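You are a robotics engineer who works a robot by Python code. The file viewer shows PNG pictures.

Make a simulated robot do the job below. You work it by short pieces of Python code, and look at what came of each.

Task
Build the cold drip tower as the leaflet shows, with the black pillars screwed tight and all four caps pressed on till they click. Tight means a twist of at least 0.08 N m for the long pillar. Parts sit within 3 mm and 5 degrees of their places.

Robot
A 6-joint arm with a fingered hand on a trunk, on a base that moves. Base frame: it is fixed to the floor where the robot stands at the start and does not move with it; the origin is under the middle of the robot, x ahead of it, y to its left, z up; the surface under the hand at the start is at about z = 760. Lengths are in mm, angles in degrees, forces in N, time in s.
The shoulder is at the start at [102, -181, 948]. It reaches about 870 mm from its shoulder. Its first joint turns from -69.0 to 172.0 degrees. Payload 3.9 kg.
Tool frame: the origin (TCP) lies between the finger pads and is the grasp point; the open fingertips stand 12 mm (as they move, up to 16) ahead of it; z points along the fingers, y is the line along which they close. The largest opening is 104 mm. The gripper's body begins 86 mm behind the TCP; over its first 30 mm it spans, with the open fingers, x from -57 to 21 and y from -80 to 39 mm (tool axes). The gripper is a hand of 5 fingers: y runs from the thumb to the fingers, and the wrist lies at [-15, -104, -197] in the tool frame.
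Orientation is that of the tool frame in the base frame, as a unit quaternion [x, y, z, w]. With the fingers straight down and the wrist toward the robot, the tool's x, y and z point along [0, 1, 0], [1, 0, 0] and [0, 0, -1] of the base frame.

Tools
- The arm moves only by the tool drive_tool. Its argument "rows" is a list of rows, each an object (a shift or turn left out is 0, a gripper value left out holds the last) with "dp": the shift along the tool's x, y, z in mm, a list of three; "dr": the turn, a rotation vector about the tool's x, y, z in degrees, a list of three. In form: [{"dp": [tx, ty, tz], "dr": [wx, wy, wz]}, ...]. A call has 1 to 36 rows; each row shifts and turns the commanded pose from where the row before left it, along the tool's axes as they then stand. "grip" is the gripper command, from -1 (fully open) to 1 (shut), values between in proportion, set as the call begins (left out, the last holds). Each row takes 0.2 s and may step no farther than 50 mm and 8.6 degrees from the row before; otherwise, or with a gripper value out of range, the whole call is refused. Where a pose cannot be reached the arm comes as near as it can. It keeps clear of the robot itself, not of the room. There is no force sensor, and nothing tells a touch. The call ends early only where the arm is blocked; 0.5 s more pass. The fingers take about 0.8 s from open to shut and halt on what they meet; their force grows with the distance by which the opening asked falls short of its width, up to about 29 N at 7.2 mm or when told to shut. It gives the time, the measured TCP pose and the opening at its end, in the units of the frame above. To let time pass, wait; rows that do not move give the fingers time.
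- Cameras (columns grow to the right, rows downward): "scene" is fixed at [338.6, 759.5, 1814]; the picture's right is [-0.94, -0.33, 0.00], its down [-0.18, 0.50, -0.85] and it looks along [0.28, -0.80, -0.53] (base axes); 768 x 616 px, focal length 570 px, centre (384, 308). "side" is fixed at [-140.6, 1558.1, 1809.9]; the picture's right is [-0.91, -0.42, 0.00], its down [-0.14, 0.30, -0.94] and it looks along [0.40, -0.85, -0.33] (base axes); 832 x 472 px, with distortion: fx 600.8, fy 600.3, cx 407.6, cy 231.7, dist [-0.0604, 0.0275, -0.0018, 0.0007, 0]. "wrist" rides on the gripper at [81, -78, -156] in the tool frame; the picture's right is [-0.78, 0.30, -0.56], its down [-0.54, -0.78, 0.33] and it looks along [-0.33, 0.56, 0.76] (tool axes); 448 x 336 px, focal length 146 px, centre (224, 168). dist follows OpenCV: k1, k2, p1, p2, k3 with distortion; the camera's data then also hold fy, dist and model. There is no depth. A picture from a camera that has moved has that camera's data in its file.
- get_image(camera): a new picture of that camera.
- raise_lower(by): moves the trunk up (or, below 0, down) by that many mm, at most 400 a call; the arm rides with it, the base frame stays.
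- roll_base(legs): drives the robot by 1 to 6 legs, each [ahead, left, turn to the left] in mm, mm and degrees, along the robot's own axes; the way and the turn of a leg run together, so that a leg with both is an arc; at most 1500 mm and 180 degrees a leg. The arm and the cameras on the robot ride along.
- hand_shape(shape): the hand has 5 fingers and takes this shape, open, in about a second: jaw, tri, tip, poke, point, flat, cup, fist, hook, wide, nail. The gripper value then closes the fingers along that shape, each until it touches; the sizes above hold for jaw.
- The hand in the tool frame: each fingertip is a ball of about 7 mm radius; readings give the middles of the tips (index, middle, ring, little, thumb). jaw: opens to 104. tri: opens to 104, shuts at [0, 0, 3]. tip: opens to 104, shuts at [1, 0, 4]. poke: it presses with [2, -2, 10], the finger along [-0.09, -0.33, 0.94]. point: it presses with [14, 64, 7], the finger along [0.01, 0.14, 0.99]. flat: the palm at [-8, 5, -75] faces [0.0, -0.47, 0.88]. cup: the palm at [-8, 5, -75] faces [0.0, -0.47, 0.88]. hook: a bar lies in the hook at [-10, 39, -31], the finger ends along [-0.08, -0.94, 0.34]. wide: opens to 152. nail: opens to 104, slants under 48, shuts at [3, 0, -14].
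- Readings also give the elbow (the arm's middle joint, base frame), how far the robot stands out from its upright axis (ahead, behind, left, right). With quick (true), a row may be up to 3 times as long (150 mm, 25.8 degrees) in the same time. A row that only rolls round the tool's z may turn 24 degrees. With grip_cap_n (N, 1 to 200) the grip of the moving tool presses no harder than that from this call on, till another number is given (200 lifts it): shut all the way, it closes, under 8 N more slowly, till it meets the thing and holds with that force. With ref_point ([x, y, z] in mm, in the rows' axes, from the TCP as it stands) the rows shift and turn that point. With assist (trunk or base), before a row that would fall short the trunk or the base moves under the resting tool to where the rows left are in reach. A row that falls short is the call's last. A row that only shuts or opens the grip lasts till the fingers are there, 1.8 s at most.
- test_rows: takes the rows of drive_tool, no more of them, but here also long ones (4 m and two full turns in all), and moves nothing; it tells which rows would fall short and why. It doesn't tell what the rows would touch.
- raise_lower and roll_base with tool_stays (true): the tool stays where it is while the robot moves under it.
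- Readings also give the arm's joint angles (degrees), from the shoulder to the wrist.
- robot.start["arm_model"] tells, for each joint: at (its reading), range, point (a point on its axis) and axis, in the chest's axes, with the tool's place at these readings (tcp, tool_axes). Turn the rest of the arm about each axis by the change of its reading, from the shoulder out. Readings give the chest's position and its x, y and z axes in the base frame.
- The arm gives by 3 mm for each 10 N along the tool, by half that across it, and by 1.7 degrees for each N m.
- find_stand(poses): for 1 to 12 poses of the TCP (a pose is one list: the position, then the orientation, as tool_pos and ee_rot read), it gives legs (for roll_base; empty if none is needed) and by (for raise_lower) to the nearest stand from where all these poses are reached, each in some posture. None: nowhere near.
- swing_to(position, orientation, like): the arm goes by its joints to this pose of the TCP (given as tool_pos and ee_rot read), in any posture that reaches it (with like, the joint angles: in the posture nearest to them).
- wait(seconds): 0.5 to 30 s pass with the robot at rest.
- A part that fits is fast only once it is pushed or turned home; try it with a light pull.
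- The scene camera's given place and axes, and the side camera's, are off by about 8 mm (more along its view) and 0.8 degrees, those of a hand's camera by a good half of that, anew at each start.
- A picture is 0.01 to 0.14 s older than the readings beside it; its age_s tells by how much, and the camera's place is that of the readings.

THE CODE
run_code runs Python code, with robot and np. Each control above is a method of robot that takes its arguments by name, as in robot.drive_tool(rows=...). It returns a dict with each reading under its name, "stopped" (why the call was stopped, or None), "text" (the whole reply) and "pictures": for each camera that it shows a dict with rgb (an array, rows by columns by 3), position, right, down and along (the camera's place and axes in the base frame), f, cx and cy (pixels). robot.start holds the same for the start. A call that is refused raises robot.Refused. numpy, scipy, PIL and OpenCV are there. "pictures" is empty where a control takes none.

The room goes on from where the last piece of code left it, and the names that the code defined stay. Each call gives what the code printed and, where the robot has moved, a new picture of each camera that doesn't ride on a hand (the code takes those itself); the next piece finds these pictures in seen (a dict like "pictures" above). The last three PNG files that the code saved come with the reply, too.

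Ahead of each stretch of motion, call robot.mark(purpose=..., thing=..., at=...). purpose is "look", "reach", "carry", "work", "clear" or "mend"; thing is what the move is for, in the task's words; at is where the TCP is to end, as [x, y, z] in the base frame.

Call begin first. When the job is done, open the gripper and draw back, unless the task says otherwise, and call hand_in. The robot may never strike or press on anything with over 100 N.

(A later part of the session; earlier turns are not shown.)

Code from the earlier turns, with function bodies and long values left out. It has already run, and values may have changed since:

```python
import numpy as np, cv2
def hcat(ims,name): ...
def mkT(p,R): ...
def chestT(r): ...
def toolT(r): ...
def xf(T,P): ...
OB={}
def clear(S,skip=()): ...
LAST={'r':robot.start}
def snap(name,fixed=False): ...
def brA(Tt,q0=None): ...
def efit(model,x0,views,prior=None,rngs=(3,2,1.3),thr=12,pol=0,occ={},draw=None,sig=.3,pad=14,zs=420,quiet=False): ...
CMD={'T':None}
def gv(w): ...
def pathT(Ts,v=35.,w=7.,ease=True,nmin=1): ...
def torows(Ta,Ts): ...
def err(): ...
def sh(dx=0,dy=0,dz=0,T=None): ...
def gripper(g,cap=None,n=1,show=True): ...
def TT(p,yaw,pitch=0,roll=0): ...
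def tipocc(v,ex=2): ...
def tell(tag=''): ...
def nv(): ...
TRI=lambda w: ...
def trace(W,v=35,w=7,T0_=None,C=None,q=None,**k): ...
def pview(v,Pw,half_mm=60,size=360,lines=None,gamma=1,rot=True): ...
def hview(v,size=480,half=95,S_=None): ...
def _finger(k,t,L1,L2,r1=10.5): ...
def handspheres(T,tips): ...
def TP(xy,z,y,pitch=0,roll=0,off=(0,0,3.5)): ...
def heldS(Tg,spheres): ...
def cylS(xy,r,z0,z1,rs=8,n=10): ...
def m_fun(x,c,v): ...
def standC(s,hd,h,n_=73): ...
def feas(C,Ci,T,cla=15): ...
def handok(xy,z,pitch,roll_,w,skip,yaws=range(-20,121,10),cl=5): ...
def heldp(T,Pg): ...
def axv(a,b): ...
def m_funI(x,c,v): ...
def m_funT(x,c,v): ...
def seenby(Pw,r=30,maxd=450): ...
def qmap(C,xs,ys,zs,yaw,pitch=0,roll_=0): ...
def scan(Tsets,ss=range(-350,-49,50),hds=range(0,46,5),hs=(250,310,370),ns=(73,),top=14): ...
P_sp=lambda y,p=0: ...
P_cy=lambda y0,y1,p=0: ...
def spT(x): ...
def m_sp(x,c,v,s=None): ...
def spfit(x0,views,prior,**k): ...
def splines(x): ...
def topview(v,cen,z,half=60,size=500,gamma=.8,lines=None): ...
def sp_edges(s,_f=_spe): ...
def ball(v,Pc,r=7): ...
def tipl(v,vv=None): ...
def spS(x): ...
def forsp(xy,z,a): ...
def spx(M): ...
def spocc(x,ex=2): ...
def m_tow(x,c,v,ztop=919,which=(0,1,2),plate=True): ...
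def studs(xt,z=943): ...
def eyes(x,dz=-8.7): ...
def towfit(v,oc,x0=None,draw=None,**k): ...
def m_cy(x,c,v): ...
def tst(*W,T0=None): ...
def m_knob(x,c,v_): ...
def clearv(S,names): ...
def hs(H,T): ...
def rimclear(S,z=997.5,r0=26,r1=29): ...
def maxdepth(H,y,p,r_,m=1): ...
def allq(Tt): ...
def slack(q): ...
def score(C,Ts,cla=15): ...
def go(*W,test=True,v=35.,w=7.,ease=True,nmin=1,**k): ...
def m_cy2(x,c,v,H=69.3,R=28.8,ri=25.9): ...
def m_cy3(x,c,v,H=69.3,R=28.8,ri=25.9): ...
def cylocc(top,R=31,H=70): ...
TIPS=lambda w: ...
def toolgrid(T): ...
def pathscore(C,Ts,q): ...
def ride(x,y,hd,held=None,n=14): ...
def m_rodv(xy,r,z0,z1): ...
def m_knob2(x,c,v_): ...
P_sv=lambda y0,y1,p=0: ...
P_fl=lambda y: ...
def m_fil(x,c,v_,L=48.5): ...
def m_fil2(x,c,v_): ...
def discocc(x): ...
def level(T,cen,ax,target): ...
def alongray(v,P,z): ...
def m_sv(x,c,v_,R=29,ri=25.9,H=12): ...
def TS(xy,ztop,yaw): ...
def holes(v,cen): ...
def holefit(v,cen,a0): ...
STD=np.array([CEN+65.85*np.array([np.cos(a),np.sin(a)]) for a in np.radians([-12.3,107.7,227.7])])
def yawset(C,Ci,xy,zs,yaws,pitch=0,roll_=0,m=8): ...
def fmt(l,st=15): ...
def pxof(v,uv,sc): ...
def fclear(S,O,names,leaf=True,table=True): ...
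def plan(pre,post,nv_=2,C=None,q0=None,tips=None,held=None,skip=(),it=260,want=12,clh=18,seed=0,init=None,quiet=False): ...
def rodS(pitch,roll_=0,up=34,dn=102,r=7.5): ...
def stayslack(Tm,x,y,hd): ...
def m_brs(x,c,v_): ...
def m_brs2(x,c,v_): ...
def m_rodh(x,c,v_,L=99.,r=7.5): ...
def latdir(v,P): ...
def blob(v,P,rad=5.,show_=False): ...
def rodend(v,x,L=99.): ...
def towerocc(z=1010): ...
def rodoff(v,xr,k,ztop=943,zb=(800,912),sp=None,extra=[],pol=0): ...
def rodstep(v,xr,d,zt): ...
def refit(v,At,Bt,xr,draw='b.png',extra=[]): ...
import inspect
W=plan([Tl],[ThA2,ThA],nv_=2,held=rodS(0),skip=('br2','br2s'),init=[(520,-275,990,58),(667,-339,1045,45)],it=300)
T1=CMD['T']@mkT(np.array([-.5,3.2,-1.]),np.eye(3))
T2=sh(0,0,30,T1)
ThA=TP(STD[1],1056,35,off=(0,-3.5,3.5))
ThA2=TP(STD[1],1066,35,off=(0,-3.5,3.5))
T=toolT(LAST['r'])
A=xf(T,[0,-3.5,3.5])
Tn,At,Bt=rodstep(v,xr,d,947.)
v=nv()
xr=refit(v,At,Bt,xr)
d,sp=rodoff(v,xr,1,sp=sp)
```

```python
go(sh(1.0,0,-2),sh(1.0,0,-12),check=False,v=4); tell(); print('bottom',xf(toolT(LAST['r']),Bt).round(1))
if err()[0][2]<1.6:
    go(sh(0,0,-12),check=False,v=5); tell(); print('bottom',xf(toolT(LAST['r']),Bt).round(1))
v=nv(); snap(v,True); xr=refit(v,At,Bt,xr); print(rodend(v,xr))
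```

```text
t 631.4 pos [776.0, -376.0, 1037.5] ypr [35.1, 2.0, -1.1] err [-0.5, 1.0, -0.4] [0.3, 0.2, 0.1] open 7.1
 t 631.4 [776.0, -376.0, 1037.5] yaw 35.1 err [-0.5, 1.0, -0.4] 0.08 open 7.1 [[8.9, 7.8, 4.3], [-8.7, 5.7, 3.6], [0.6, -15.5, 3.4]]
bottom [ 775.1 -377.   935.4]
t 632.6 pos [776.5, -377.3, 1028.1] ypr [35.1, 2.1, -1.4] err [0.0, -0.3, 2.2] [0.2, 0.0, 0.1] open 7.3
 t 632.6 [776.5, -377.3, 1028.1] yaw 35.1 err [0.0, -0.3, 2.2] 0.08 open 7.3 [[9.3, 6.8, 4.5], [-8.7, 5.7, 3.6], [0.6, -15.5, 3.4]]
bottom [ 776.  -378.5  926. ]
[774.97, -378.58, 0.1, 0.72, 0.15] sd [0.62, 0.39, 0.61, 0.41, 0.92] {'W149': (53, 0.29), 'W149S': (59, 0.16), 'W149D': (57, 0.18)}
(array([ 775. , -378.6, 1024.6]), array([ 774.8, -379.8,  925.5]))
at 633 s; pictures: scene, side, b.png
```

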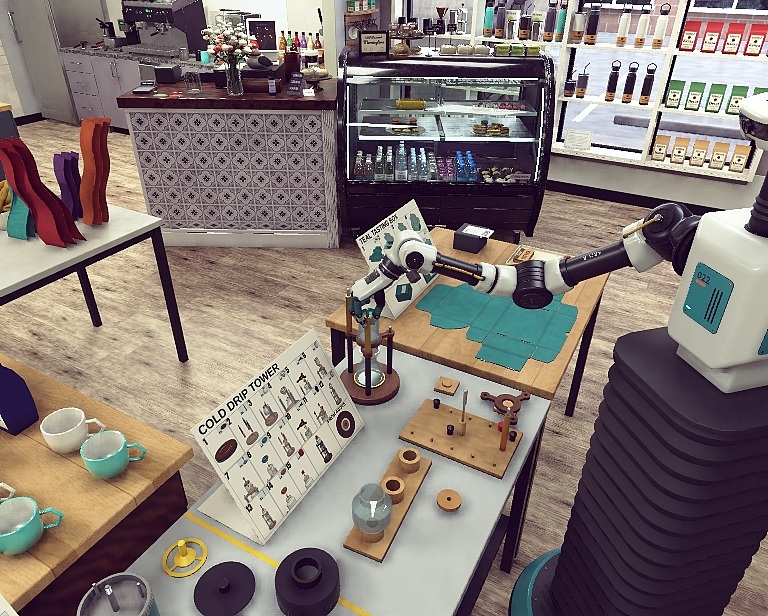

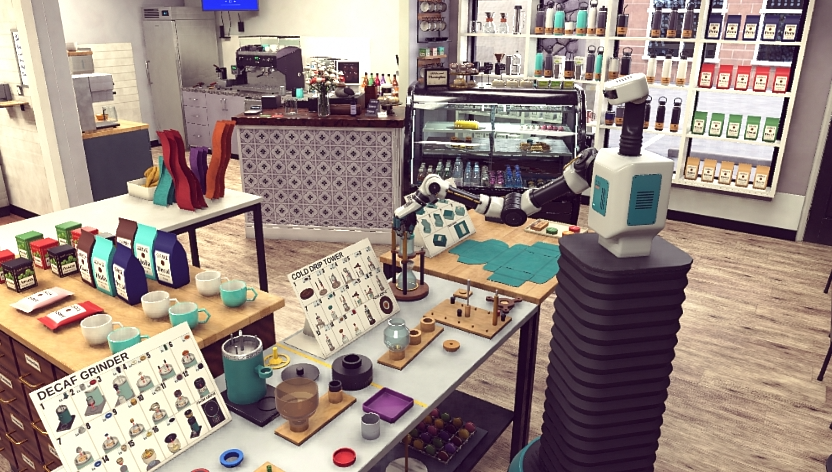

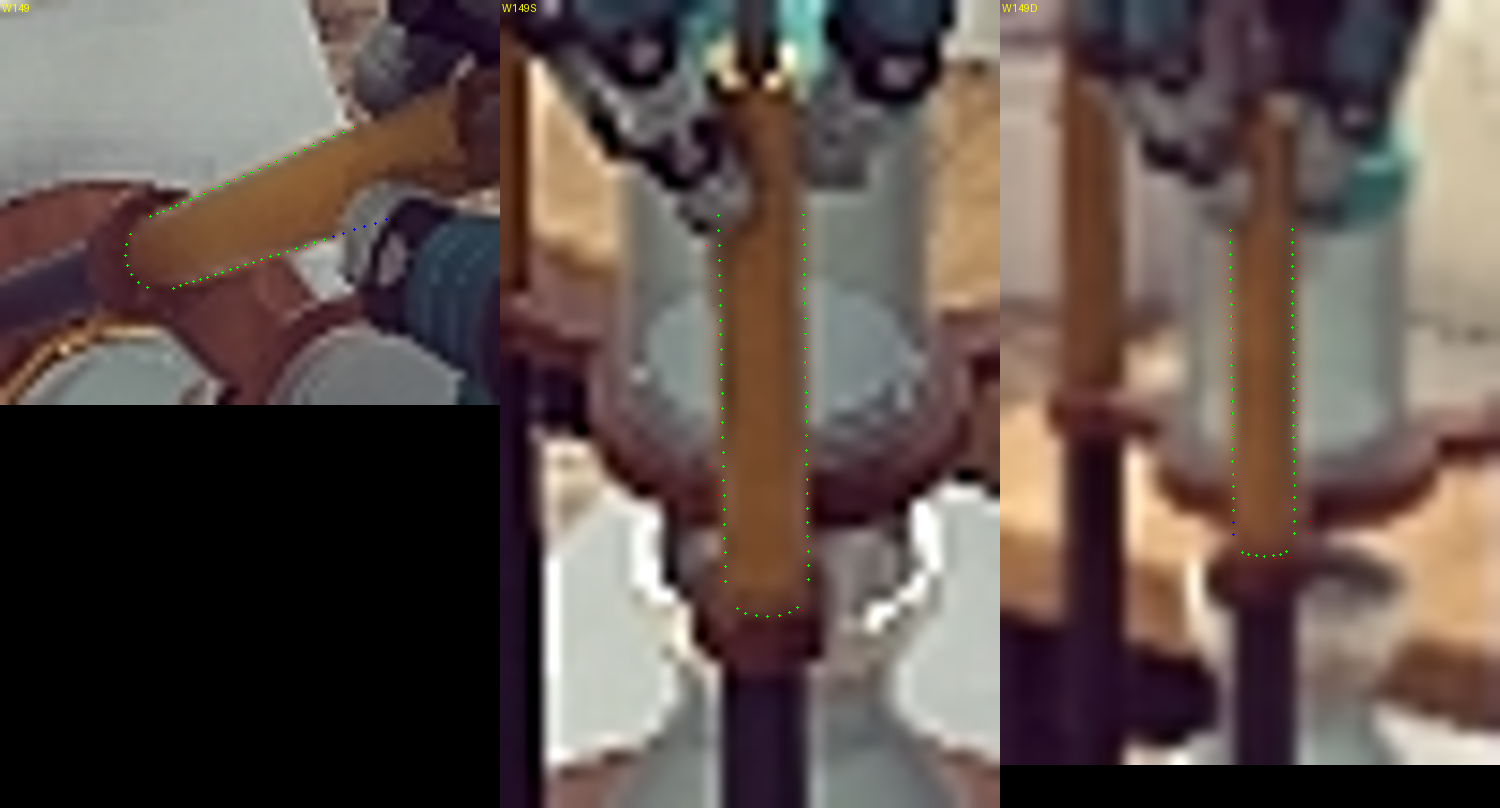

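```python
OB['bA']=[775.3,-379.3,7.5,1040.]; OB['bAs']=[775.3,-379.3,4.,1064.]
r=LAST['r']; C=chestT(r); Ci=np.linalg.inv(C)
for yaw in range(60,140,10):
  for pitch in (0,-8):
    out=[]
    for z in (866,900,930):
        q=brA(Ci@TP((388,-308.5),z,yaw,pitch))
        out.append(None if q is None else (round(slack(q)),q.round().astype(int).tolist()))
    print(yaw,pitch,out)
```

```text
60 0 [(11, [-23, 12, 0, 127, 23, -68, -19]), (6, [-22, 14, 0, 132, 23, -73, -15]), (1, [-21, 16, 0, 137, 24, -77, -11])]
60 -8 [(10, [-17, 7, 0, 125, 17, -80, -20]), (8, [-16, 8, 0, 130, 18, -87, -17]), (3, [-14, 10, 0, 135, 19, -92, -15])]
70 0 [(12, [-22, 17, 0, 126, 32, -69, -26]), (6, [-22, 20, 0, 132, 33, -73, -21]), (2, [-21, 24, 0, 136, 34, -76, -16])]
70 -8 [(14, [-16, 11, 0, 124, 24, -82, -28]), (8, [-15, 13, 0, 130, 26, -88, -24]), (4, [-13, 14, 0, 134, 27, -92, -20])]
80 0 [(13, [-20, 21, 0, 125, 41, -71, -34]), (8, [-20, 25, 0, 130, 42, -74, -28]), (3, [-20, 30, 0, 135, 44, -76, -23])]
80 -8 [(14, [-14, 14, 0, 124, 31, -85, -35]), (9, [-14, 16, 0, 129, 33, -89, -31]), (5, [-12, 18, 0, 133, 35, -93, -27])]
90 0 [(15, [-17, 24, 0, 123, 48, -75, -42]), (10, [-18, 29, 0, 128, 50, -76, -37]), (5, [-17, 33, 0, 133, 53, -77, -31])]
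90 -8 [(16, [-13, 16, 0, 122, 37, -88, -43]), (10, [-12, 18, 0, 128, 39, -92, -39]), (6, [-11, 21, 0, 132, 42, -95, -34])]
100 0 [(17, [-14, 26, 0, 121, 54, -80, -51]), (12, [-14, 30, 0, 126, 57, -81, -45]), (8, [-14, 35, 0, 130, 60, -81, -40])]
100 -8 [(17, [-11, 17, 0, 121, 41, -92, -52]), (12, [-10, 20, 0, 126, 44, -95, -47]), (8, [-9, 23, 0, 130, 47, -98, -42])]
110 0 [(20, [-11, 26, 0, 118, 59, -86, -60]), (15, [-11, 30, 0, 123, 62, -87, -54]), (10, [-10, 34, 0, 128, 65, -87, -49])]
110 -8 [(19, [-8, 17, 0, 119, 44, -96, -60]), (14, [-7, 20, 0, 124, 48, -100, -55]), (10, [-6, 23, 0, 128, 51, -102, -50])]
120 0 [(22, [-7, 25, 0, 115, 61, -93, -68]), (18, [-7, 29, 0, 120, 65, -94, -63]), (13, [-6, 33, 0, 125, 69, -94, -58])]
120 -8 [(13, [-6, 16, 0, 117, 46, -102, -69]), (10, [-5, 19, 0, 122, 50, -105, -64]), (8, [-4, 22, 0, 126, 54, -107, -58])]
130 0 [(14, [-4, 23, 0, 112, 61, -101, -77]), (13, [-3, 26, 0, 118, 66, -102, -71]), (12, [-3, 30, 0, 122, 70, -103, -66])]
130 -8 [(8, [-3, 15, 0, 115, 47, -107, -78]), (4, [-2, 18, 0, 120, 51, -111, -73]), (2, [-1, 20, 0, 124, 55, -113, -67])]
at 633 s; pictures: none, as the robot has not moved
```

```python
Tup=sh(0,0,66)
Th=TP((388,-308.5),924,95,off=(0,-3,3.5))
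W=plan([Tup],[Th],nv_=2,tips=TRI(38),init=[(640,-370,1040,55),(480,-330,975,82)],want=8)
trace(W,tips=TRI(38),skip=('bA','bAs'))
r=robot.test_rows(rows=torows(CMD['T'],pathT([CMD['T']]+W,38,7,True,1))); print(r['text'][:600])
```

```text
plan [[711, -358, 1073, 42], [458, -316, 959, 86]] [np.float64(16.1), np.float64(7.4), (18.0, 'bAs'), np.int64(11)]
sim: n 16 ik True margin 13 elbow 68 arm 152 bAs hand 19 br3s  qend [-15.0, 32.0, 0.0, 131.0, 55.0, -80.0, -37.0]
   [(34, 68, -72), (36, 76, -80), (39, 93, -81), (44, 104, -78), (47, 113, -73), (47, 119, -70), (43, 125, -72), (34, 129, -78)]
every row is in reach
fingertips at the last pose, as now bent (base frame): [[378.0, -301.0, 923.0], [396.0, -300.0, 923.0], [413.0, -309.0, 993.0], [425.0, -309.0, 997.0], [389.0, -322.0, 924.0]]
at 633 s; pictures: scene, side
```

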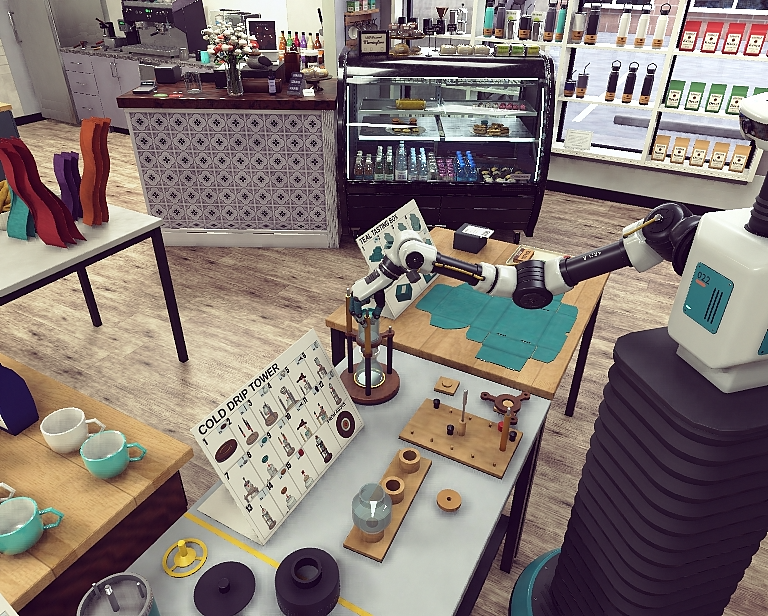

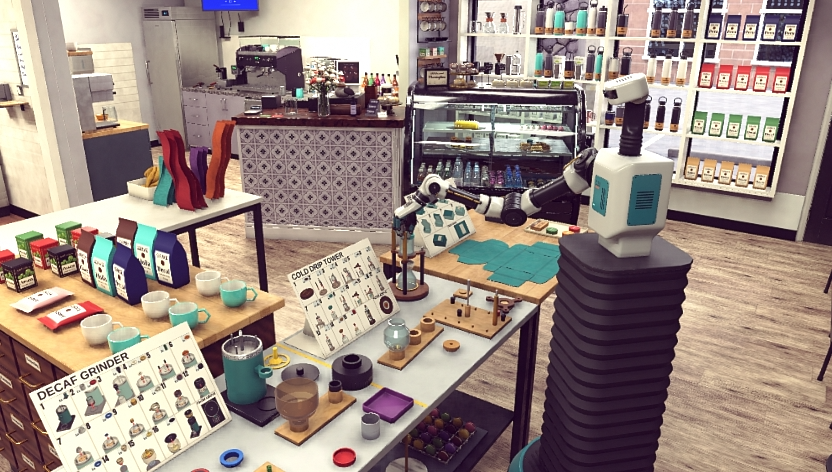

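```python
robot.mark(purpose='clear',thing='brass pillar',at=Tup[:3,3].round(1).tolist())
gripper(gv(38),show=False); tell('open')
robot.mark(purpose='reach',thing='brass pillar',at=TP((388,-308.5),866.5,95,off=(0,-3,3.5))[:3,3].round(1).tolist())
go(*W,skip=('bA','bAs'),v=38); tell('hover')
v=nv(); snap(v,True)
x=efit(m_brs,[388,-308.5,0,0],[v],prior=[4,4,.2,.2],draw='b.png',thr=8,occ={v:tipocc(v)})
hcat([pview(v+'S',[800,-440,990],110,700),pview(v+'D',[800,-440,990],110,700)],'a.png')
```

```text
open t 634.2 [776.8, -377.2, 1025.0] yaw 35.1 err [0.3, -0.2, -0.9] 0.08 open 38.1 [[8.9, 25.9, 4.7], [-9.0, 26.2, 4.5], [1.1, -27.1, 2.9]]
sim: n 15 ik True margin 13 elbow 70 arm 153 bAs hand 20 br3s  qend [-16.0, 32.0, 0.0, 131.0, 55.0, -80.0, -37.0]
t 638.3 pos [387.2, -304.8, 928.0] ypr [94.9, 0.2, -0.1] err [-0.5, 0.7, 0.5] [0.2, -0.1, -0.1] open 38.0
hover t 638.3 [387.2, -304.8, 928.0] yaw 94.9 err [-0.5, 0.7, 0.5] -0.07 open 38.0 [[8.9, 25.9, 4.7], [-9.0, 26.2, 4.5], [-0.3, -26.9, 2.7]]
[387.98, -309.59, -0.06, -0.07] sd [0.32, 0.34, 0.24, 0.25] {'W150': (68, 0.18)}
at 638 s; pictures: scene, side, b.png, a.png
```

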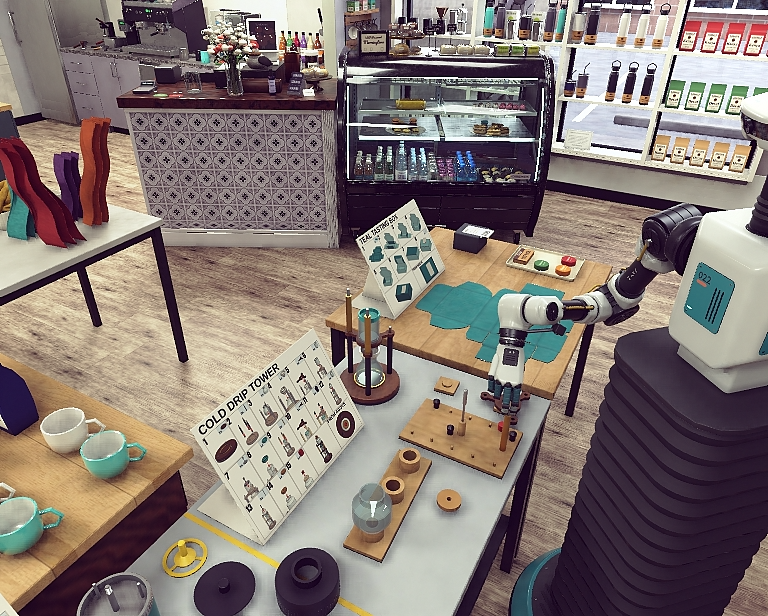

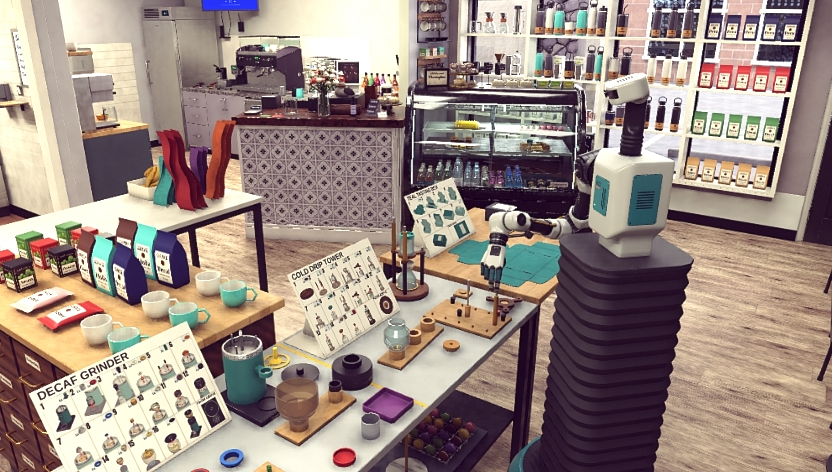

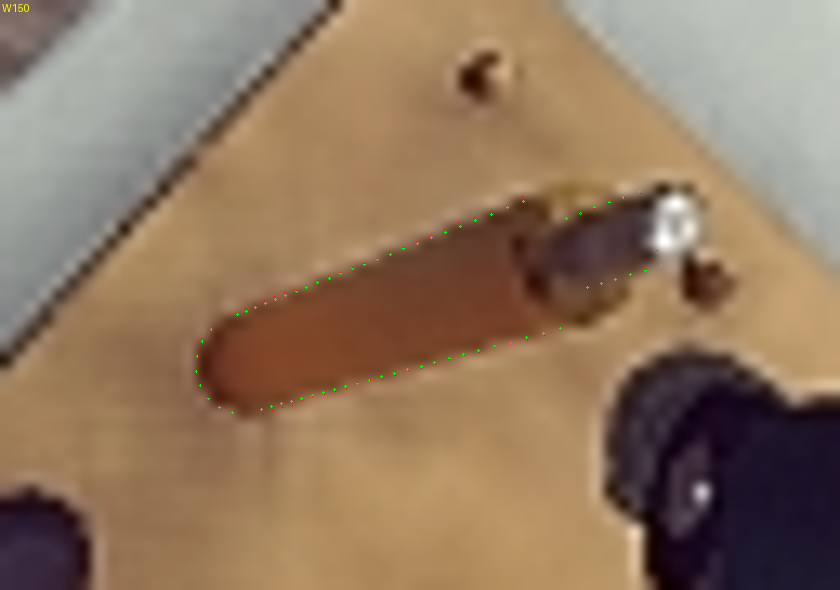

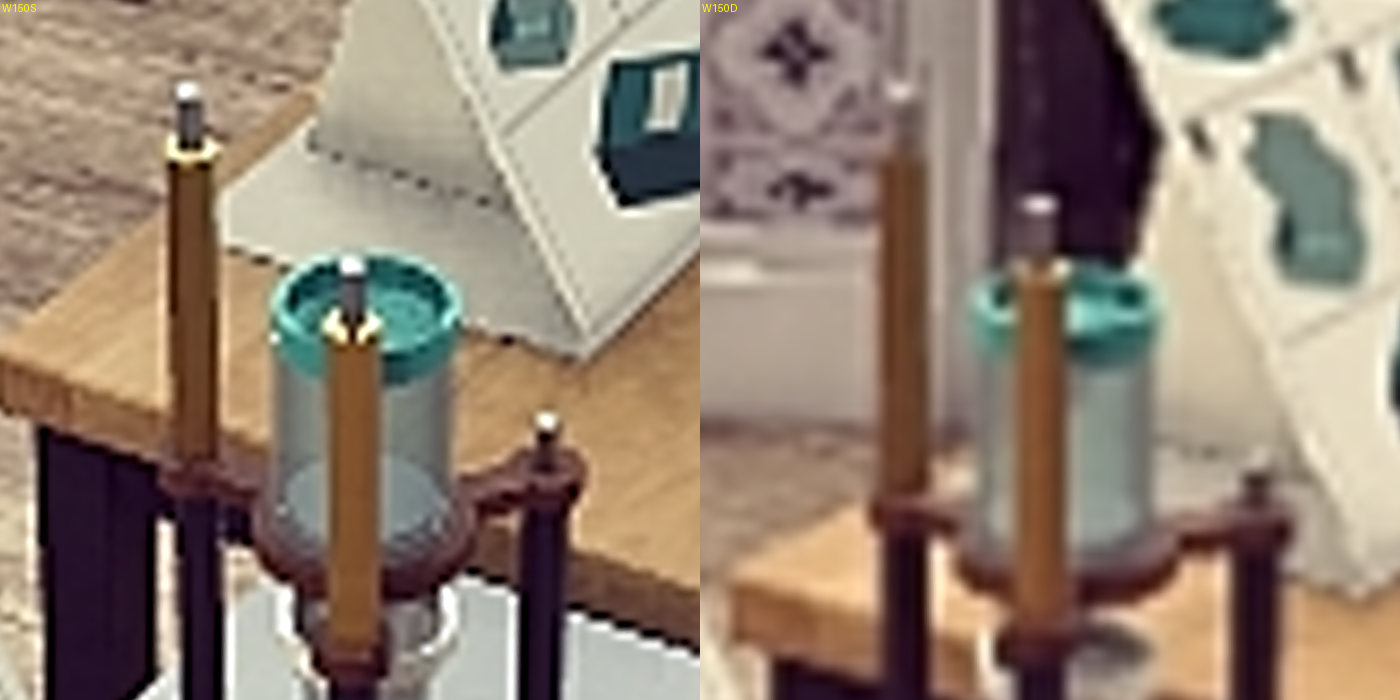

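```python
Tg=TP((388.0,-309.8),866.5,95,off=(0,-3,3.5))
go(Tg,grip=gv(30),skip=('br3','br3s'),v=25); tell('down')
v=nv(); snap(v,False)
x=efit(m_brs,[388,-309.8,0,0],[v],prior=[4,4,.2,.2],thr=8,occ={v:tipocc(v)})
T=toolT(LAST['r']); p=xf(np.linalg.inv(T),[x[0],x[1],867]); print('rod in tool',p.round(1))
assert abs(p[0])<3 and abs(p[1]+2.5)<3
gripper(1,12,show=False); tell('grip')
v=nv(); snap(v,False); x=efit(m_brs,[x[0],x[1],0,0],[v],prior=[.7,.7,3,3],draw='b.png',thr=8,occ={v:tipocc(v)})
T2=sh(0,0,30)
ThB=TP(STD[2],1056,30,off=(0,-3.5,3.5)); ThB2=TP(STD[2],1066,30,off=(0,-3.5,3.5))
W=plan([T2],[ThB2,ThB],nv_=2,held=rodS(0),skip=('br3','br3s'),init=[(470,-385,950,82),(613,-430,1024,58)],it=300,want=9,clh=22)
trace(W,held=rodS(0),skip=('br3','br3s'))
```

```text
sim: n 4 ik True margin 15 elbow 122 arm 122 needle hand 61 needle  qend [-16.0, 25.0, 0.0, 122.0, 52.0, -77.0, -47.0]
t 639.6 pos [388.2, -307.7, 868.6] ypr [94.9, 0.2, -0.1] err [0.5, -0.9, -1.4] [0.2, -0.1, -0.1] open 28.4
down t 639.6 [388.2, -307.7, 868.6] yaw 94.9 err [0.5, -0.9, -1.4] -0.07 open 28.4 [[8.9, 22.4, 4.1], [-9.5, 21.9, 4.4], [0.3, -20.9, 2.8]]
[387.59, -308.08, -0.06, -0.27] sd [0.35, 0.39, 0.3, 0.4] {'W151': (61, 0.21)}
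rod in tool [ 0.6 -0.3  1.6]
grip t 641.0 [388.3, -307.6, 869.0] yaw 94.9 err [0.6, -0.8, -1.0] -0.07 open 9.0 [[9.5, 9.5, 3.9], [-8.8, 7.5, 3.1], [1.0, -17.5, 3.3]]
[388.31, -307.96, -2.45, -3.14] sd [0.36, 0.37, 0.97, 1.15] {'W152': (52, 0.12)}
plan [[502, -295, 952, 73], [555, -330, 983, 72]] [np.float64(17.5), np.float64(12.8), (18.5, 'pBs'), np.int64(13)]
sim: n 17 ik True margin 16 elbow 76 arm 135 needle hand 24 needle held 8 pBs qend [28.0, 52.0, 0.0, 76.0, 52.0, -72.0, -7.0]
   [(27, 124, -78), (31, 126, -77), (31, 120, -77), (40, 114, -75), (49, 107, -71), (54, 100, -69), (56, 92, -69), (54, 82, -71), (52, 75, -71)]
at 641 s; pictures: scene, side, b.png
```

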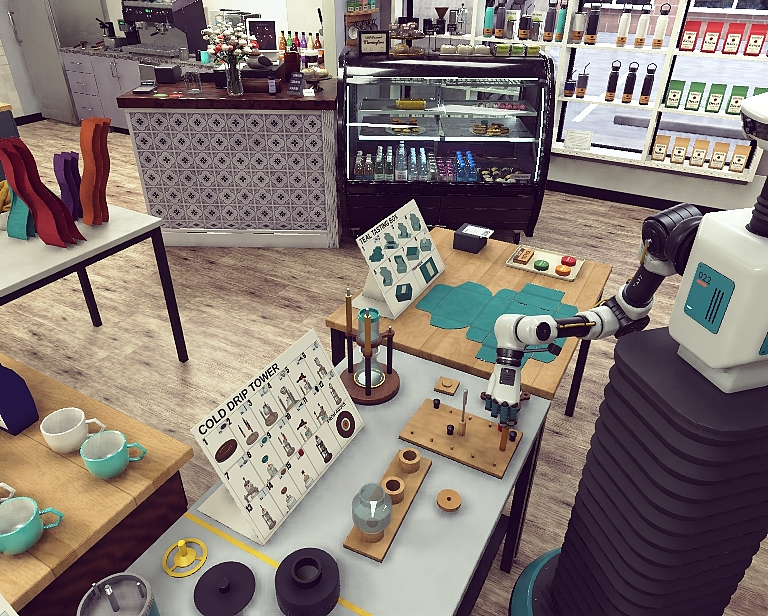

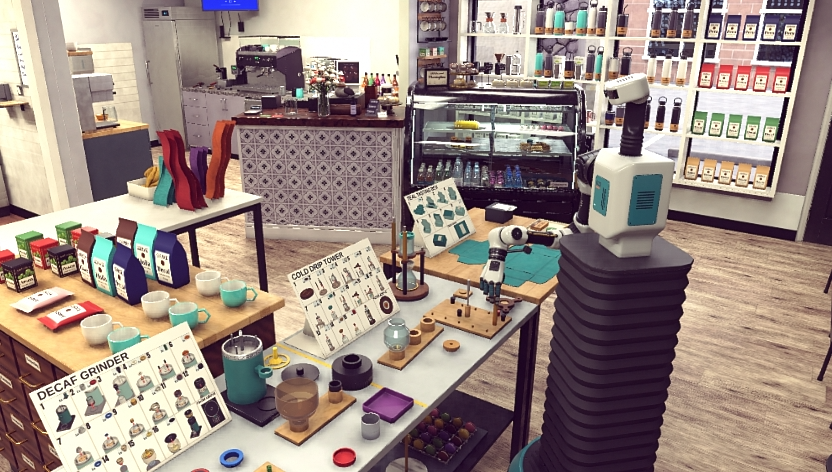

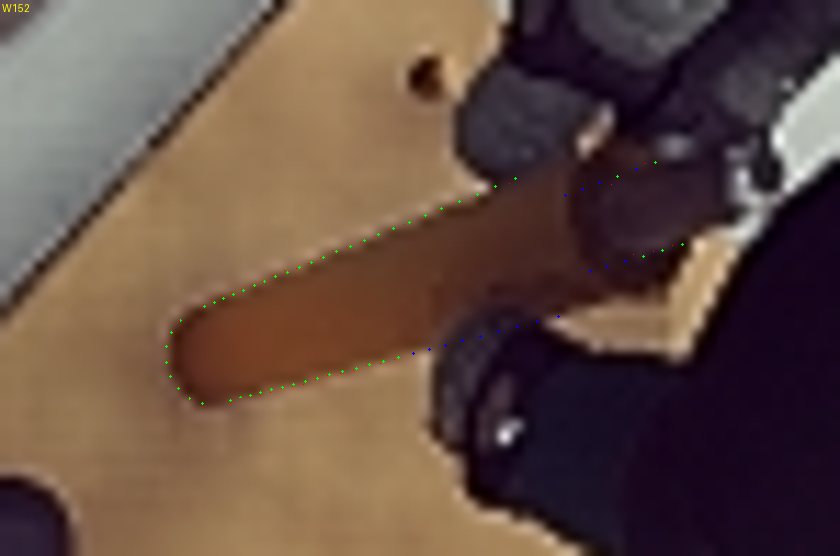

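```python
for vias in ([(470,-375,925,88),(613,-440,1010,58)],[(480,-380,935,85),(600,-430,1010,60)],[(490,-385,940,85)]):
    W=[T2]+[TT(p[:3],p[3]) for p in vias]+[ThB2,ThB]
    trace(W,held=rodS(0),skip=('br3','br3s','pBs'))
    r=robot.test_rows(rows=torows(CMD['T'],pathT([CMD['T']]+W,35,7,True,1))); print(r['text'][:100])
    Ts=pathT(W,15,4,False); Ci=np.linalg.inv(chestT(LAST['r'])); print([round(slack(brA(Ci@T))) for T in Ts[::2]])
```

```text
sim: n 16 ik True margin 17 elbow 76 arm 135 needle hand 16 needle held 22 table qend [28.0, 52.0, 0.0, 76.0, 52.0, -72.0, -7.0]
   [(27, 124, -78), (44, 124, -67), (60, 118, -54), (72, 113, -43), (83, 109, -35), (74, 102, -48), (62, 91, -63), (52, 76, -72)]
every row is in reach
fingertips at the last pose, as now bent (base frame): [[758.0, -478.0, 1055.0
[12, 14, 16, 19, 17, 11, 5, 0, -3, -19, -25, 10, 15, 20, 25, 28]
sim: n 16 ik False margin 0 elbow 63 arm 135 needle hand 19 needle held 22 table qend [-57.0, 133.0, 0.0, 63.0, 164.0, -22.0, -46.0]
   [(27, 124, -78), (44, 125, -67), (61, 119, -52), (75, 115, -40), None, (105, 103, -16), (124, 83, -14), None]
would fall short: row 9, 13, 14, 15 (row 9: the arm can't take that pose from this posture; short by
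Traceback (most recent call last):
  File "code212", line 5, in <module>
    Ts=pathT(W,15,4,False); Ci=np.linalg.inv(chestT(LAST['r'])); print([round(slack(brA(Ci@T))) for T in Ts[::2]])
                                                                              ~~~~~^^^^^^^^^^^
  File "code145", line 9, in slack
    def slack(q): return min(margin(q),q[3]-_q4[_im]-12,138-q[3],abs(q[5])-15,80-q[1],q[1]+3)
                             ~~~~~~^^^
TypeError: unsupported operand type(s) for -: 'NoneType' and 'float'
at 641 s; pictures: scene, side
```

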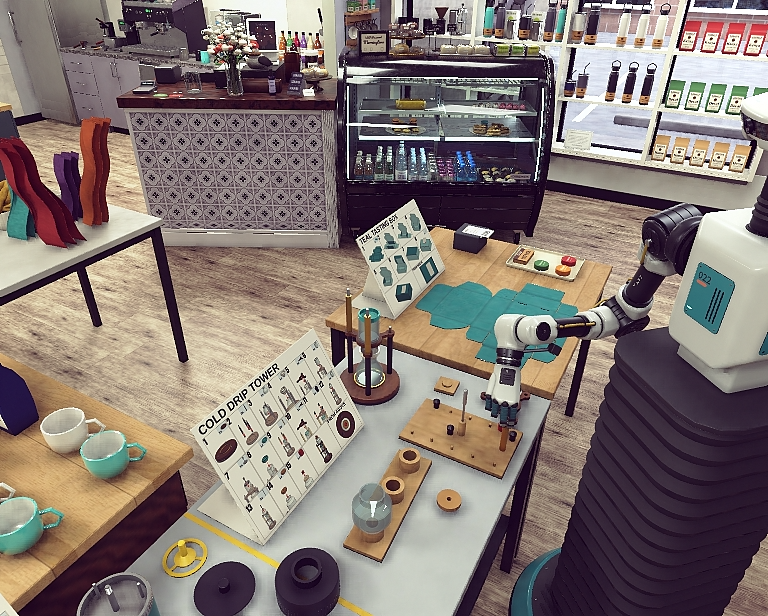

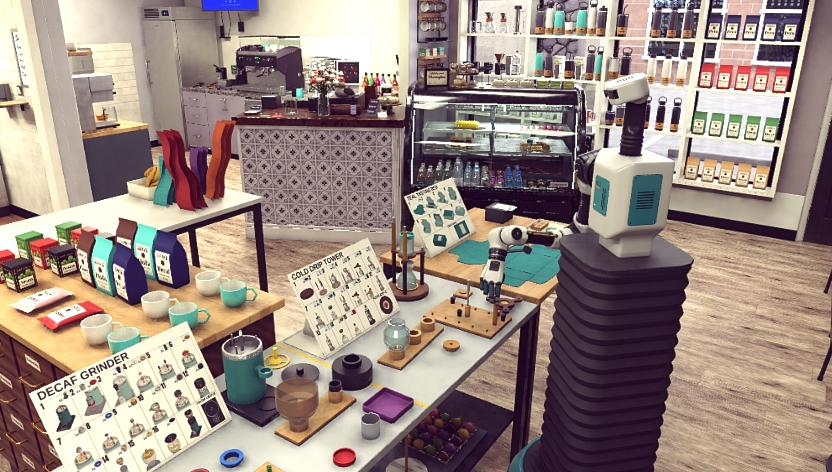

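```python
for vias in ([(485,-372,948,70),(613,-425,1020,45)],[(498,-283,960,74),(570,-325,1005,64)]):
    W=[T2]+[TT(p[:3],p[3]) for p in vias]+[ThB2,ThB]
    trace(W,held=rodS(0),skip=('br3','br3s','pBs'))
    r=robot.test_rows(rows=torows(CMD['T'],pathT([CMD['T']]+W,35,7,True,1))); print(r['text'][:30])
    Ts=pathT(W,15,4,False); Ci=np.linalg.inv(chestT(LAST['r'])); print([round(slack(brA(Ci@T))) for T in Ts[::2]])
    print([ (round(c[0]),c[1]) for c in [clear(hs(rodS(0),T),skip=('br3','br3s')) for T in Ts[::2]]])
```

```text
sim: n 16 ik False margin 0 elbow 63 arm 135 needle hand 24 needle held 22 table qend [-57.0, 133.0, 0.0, 63.0, 164.0, -22.0, -46.0]
   [(27, 124, -78), (43, 127, -66), (59, 124, -50), (76, 121, -36), None, (98, 107, -21), (113, 96, -11), None]
would fall short: row 8 (row 8
Traceback (most recent call last):
  File "code213", line 5, in <module>
    Ts=pathT(W,15,4,False); Ci=np.linalg.inv(chestT(LAST['r'])); print([round(slack(brA(Ci@T))) for T in Ts[::2]])
                                                                              ~~~~~^^^^^^^^^^^
  File "code145", line 9, in slack
    def slack(q): return min(margin(q),q[3]-_q4[_im]-12,138-q[3],abs(q[5])-15,80-q[1],q[1]+3)
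                             ~~~~~~^^^
TypeError: unsupported operand type(s) for -: 'NoneType' and 'float'
at 641 s; pictures: scene, side
```

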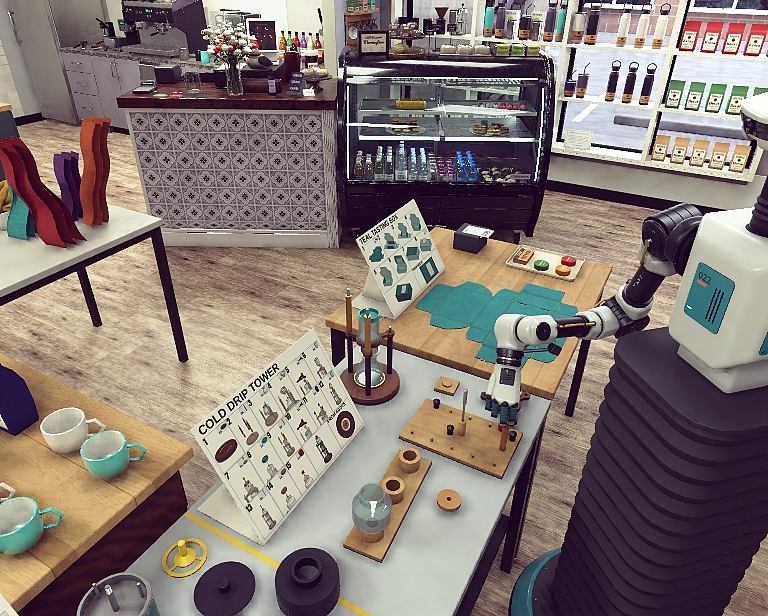

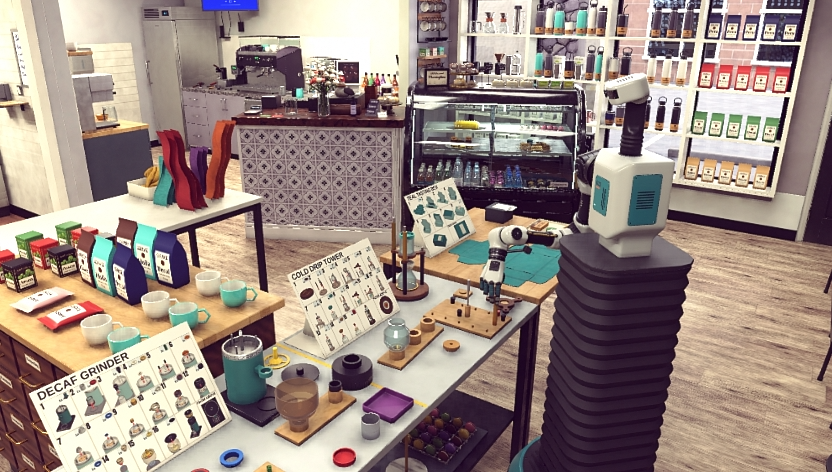

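```python
W=[T2,TT((498,-283,960),74),TT((570,-325,1005),66),ThB2,ThB]
trace(W,held=rodS(0),skip=('br3','br3s','pBs'))
Ts=pathT(W,15,4,False); Ci=np.linalg.inv(chestT(LAST['r'])); print([round(slack(brA(Ci@T))) for T in Ts[::2]])
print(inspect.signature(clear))
print([ (round(c[0]),c[1]) for c in [clear(hs(rodS(0),T),skip=('br3','br3s')) for T in Ts[::2]]])
```

```text
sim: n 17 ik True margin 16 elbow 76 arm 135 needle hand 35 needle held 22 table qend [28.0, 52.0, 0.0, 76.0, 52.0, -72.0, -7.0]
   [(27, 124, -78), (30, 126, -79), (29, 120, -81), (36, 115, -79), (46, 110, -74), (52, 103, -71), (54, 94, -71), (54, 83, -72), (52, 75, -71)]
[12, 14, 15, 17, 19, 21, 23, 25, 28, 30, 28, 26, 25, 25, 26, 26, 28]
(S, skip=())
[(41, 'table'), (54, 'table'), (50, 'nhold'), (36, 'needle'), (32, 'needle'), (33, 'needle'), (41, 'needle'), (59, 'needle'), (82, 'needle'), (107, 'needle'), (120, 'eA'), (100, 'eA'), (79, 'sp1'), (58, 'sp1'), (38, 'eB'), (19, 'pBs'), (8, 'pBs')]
at 641 s; pictures: none, as the robot has not moved
```

```python
robot.mark(purpose='carry',thing='brass pillar',at=TP(STD[2],1025,30,off=(0,-3.5,3.5))[:3,3].round(1).tolist())
T1=CMD['T']@mkT(np.array([.5,3.,-1.]),np.eye(3)); T2=sh(0,0,30,T1)
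go(T1,T2,v=8,check=False); tell('lift')
del OB['br3'],OB['br3s']
go(*W[1:],held=rodS(0),v=35); tell('hover')
v=nv(); snap(v,True); T=toolT(LAST['r']); A=xf(T,[0,-3.5,3.5])
xr=efit(m_rodh,[*A[:2],0,0,0],[v,v+'S',v+'D'],prior=[2.5,2.5,4,4,2],draw='b.png',thr=8,rngs=(4,2.5,1.5,1.2),occ={v:np.vstack([tipocc(v),towerocc()])})
print(rodend(v,xr))
d,sp=rodoff(v,xr,2,sp=None); print(sp)
hcat([pview(v,[*STD[2],945],35,700),pview(v+'S',[*STD[2],945],35,700)],'a.png')
```

```text
t 642.6 pos [386.1, -304.3, 901.9] ypr [94.9, 0.1, -0.1] err [-0.9, -0.4, 0.9] [0.1, -0.1, -0.1] open 5.3
lift t 642.6 [386.1, -304.3, 901.9] yaw 94.9 err [-0.9, -0.4, 0.9] -0.07 open 5.3 [[9.6, 10.8, 4.6], [-9.1, 4.7, 3.0], [-0.2, -14.1, 2.6]]
sim: n 16 ik True margin 18 elbow 76 arm 148 needle hand 37 needle held 8 pBs qend [28.0, 52.0, 0.0, 76.0, 52.0, -72.0, -7.0]
t 647.0 pos [754.4, -490.2, 1059.0] ypr [29.9, -0.2, 0.1] err [0.1, -1.2, -0.5] [0.0, 0.3, -0.1] open 6.0
hover t 647.0 [754.4, -490.2, 1059.0] yaw 29.9 err [0.1, -1.2, -0.5] -0.10 open 6.0 [[9.0, 9.0, 4.9], [-8.2, 5.7, 3.5], [-0.2, -14.1, 2.6]]
[753.44, -488.8, 2.22, 2.55, -0.72] sd [0.53, 0.38, 0.5, 0.39, 0.61] {'W153': (44, 0.17), 'W153S': (59, 0.17), 'W153D': (59, 0.18)}
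(array([ 753.4, -488.8, 1055.5]), array([ 749.6, -493.2,  957.4]))
  wrist stud by plate [ 751.3 -491.2] by its top [ 747.9 -489.4] lateral diff -0.8
   W153 dir -107 off 2.55 z 958.4
   W153S dir -162 off 1.89 z 957.5
   W153D dir -156 off 2.29 z 957.9
  offset [-1.3 -2.3]  wrist alone [-1.8 -2.1]
[ 795.5 -442.6  924.5  -12.3   -0.    -0. ]
at 647 s; pictures: scene, side, b.png, a.png
```

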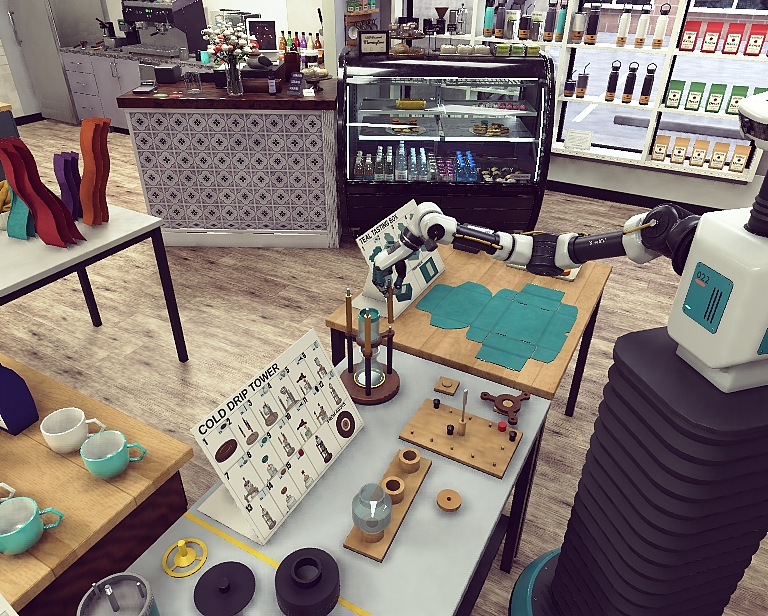

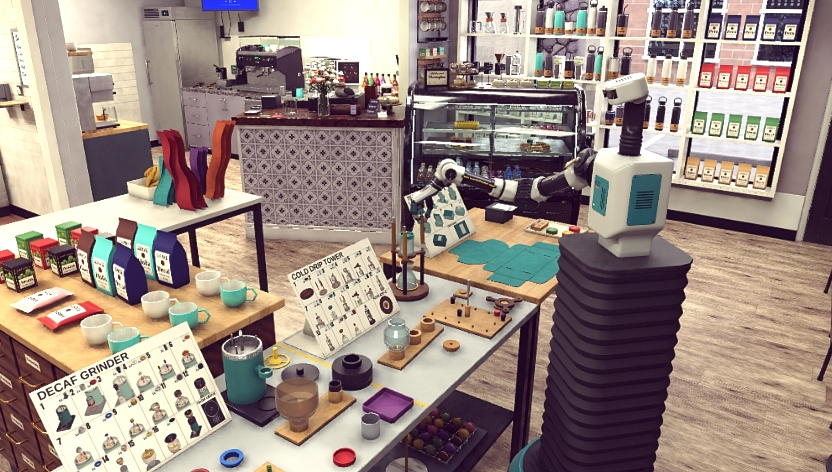

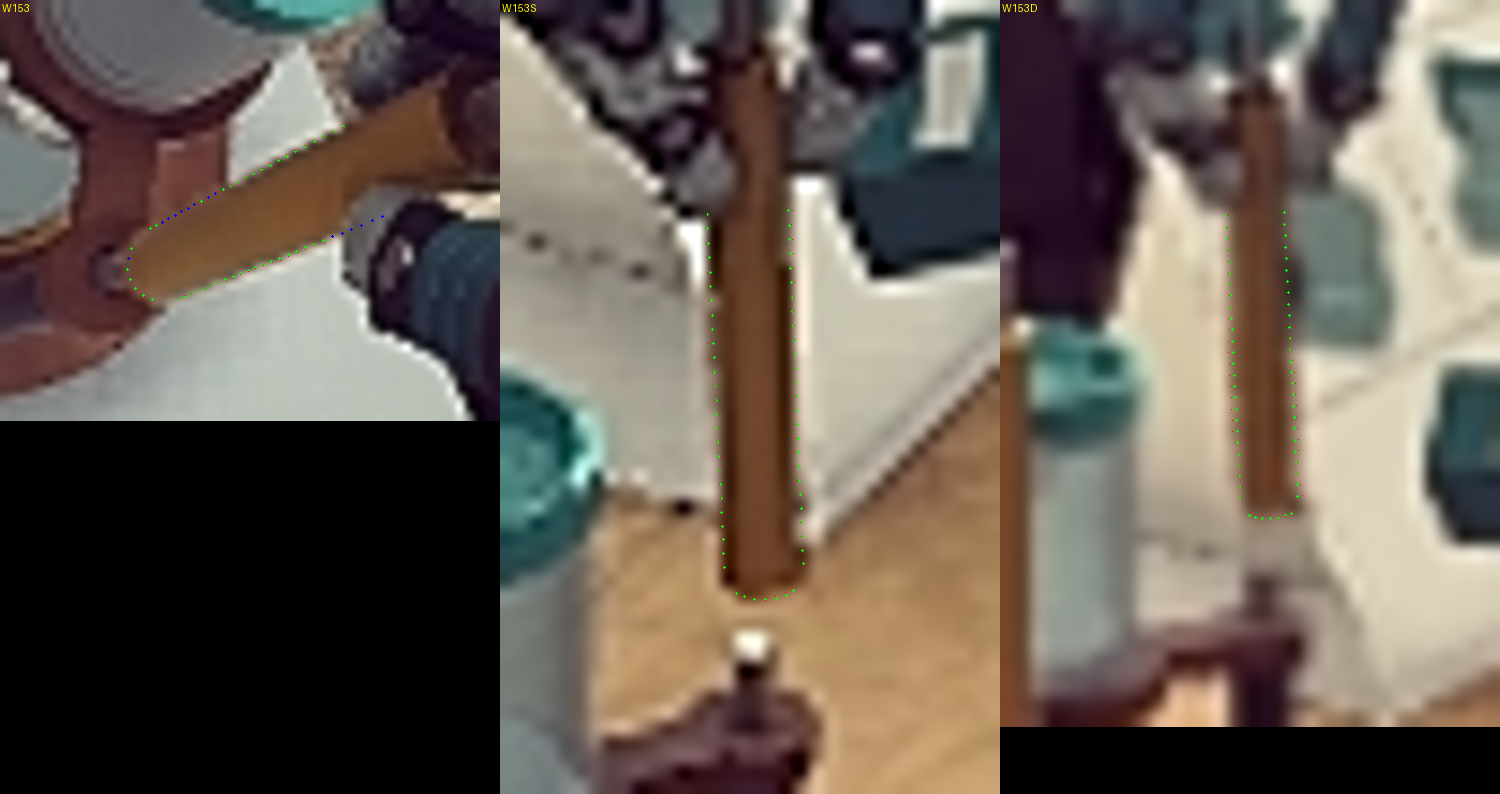

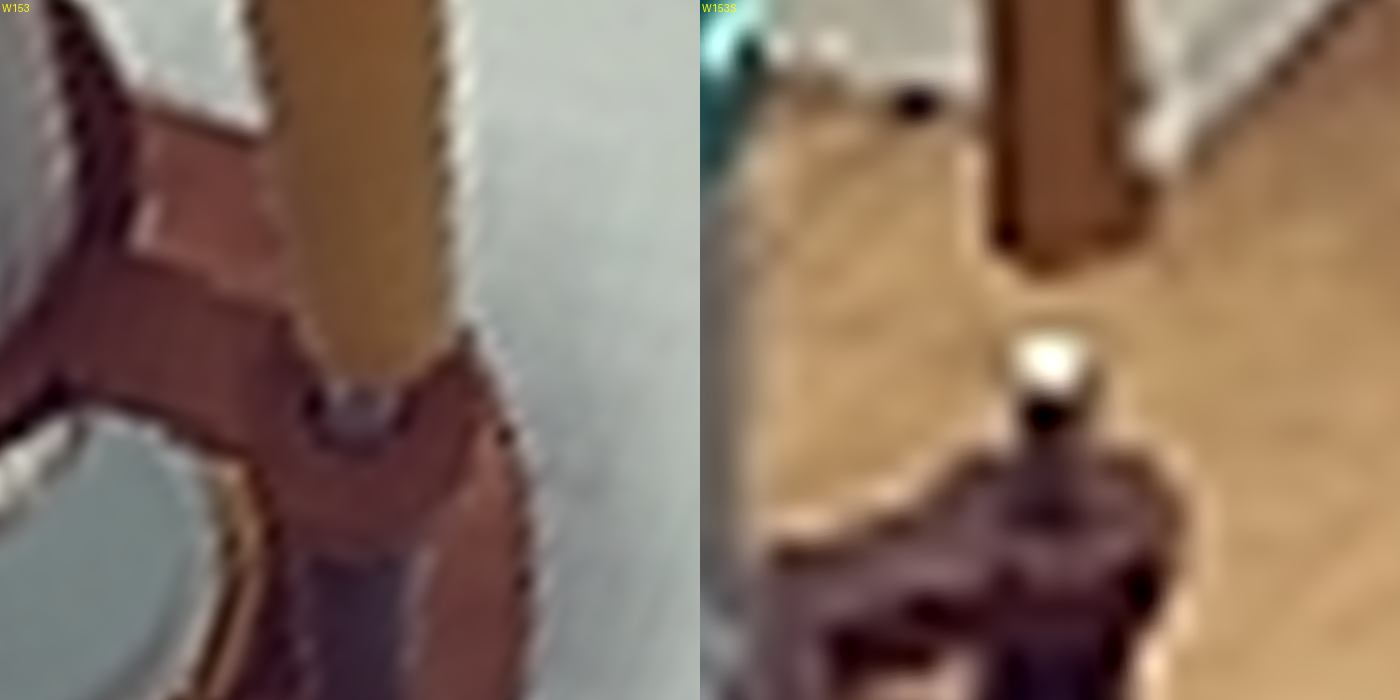

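```python
Tn,At,Bt=rodstep(v,xr,np.array([-1.4,-2.0]),947.); go(Tn,check=False,v=6,w=1.5); tell()
v=nv(); snap(v,True); xr=refit(v,At,Bt,xr); print(rodend(v,xr)); d,sp=rodoff(v,xr,2,sp=[795.5,-442.3,927.3,-12.3,0,0])
hcat([pview(v,[*STD[2],940],30,700),pview(v+'S',[*STD[2],940],30,700)],'a.png')
```

```text
t 648.1 pos [751.7, -492.7, 1049.0] ypr [29.9, 3.1, 1.3] err [0.0, -1.1, -0.3] [0.1, 0.2, -0.1] open 6.0
 t 648.1 [751.7, -492.7, 1049.0] yaw 29.9 err [0.0, -1.1, -0.3] -0.05 open 6.0 [[9.0, 9.0, 4.9], [-8.2, 5.7, 3.5], [-0.2, -14.1, 2.6]]
[751.08, -489.43, 0.06, 0.05, -0.8] sd [0.5, 0.35, 0.46, 0.37, 0.61] {'W154': (51, 0.17), 'W154S': (59, 0.19), 'W154D': (57, 0.18)}
(array([ 751.1, -489.4, 1045.5]), array([ 751. , -489.5,  947.3]))
  wrist stud by plate [ 752.7 -490.5] by its top [ 760.1 -506. ] lateral diff 13.6
   W154 dir -102 off -0.60 z 949.7
   W154S dir -162 off -0.63 z 947.7
   W154D dir -156 off -0.48 z 947.4
  offset [0.5 0.5]  wrist alone [-3.1  1.2]
at 648 s; pictures: scene, side, b.png, a.png
```

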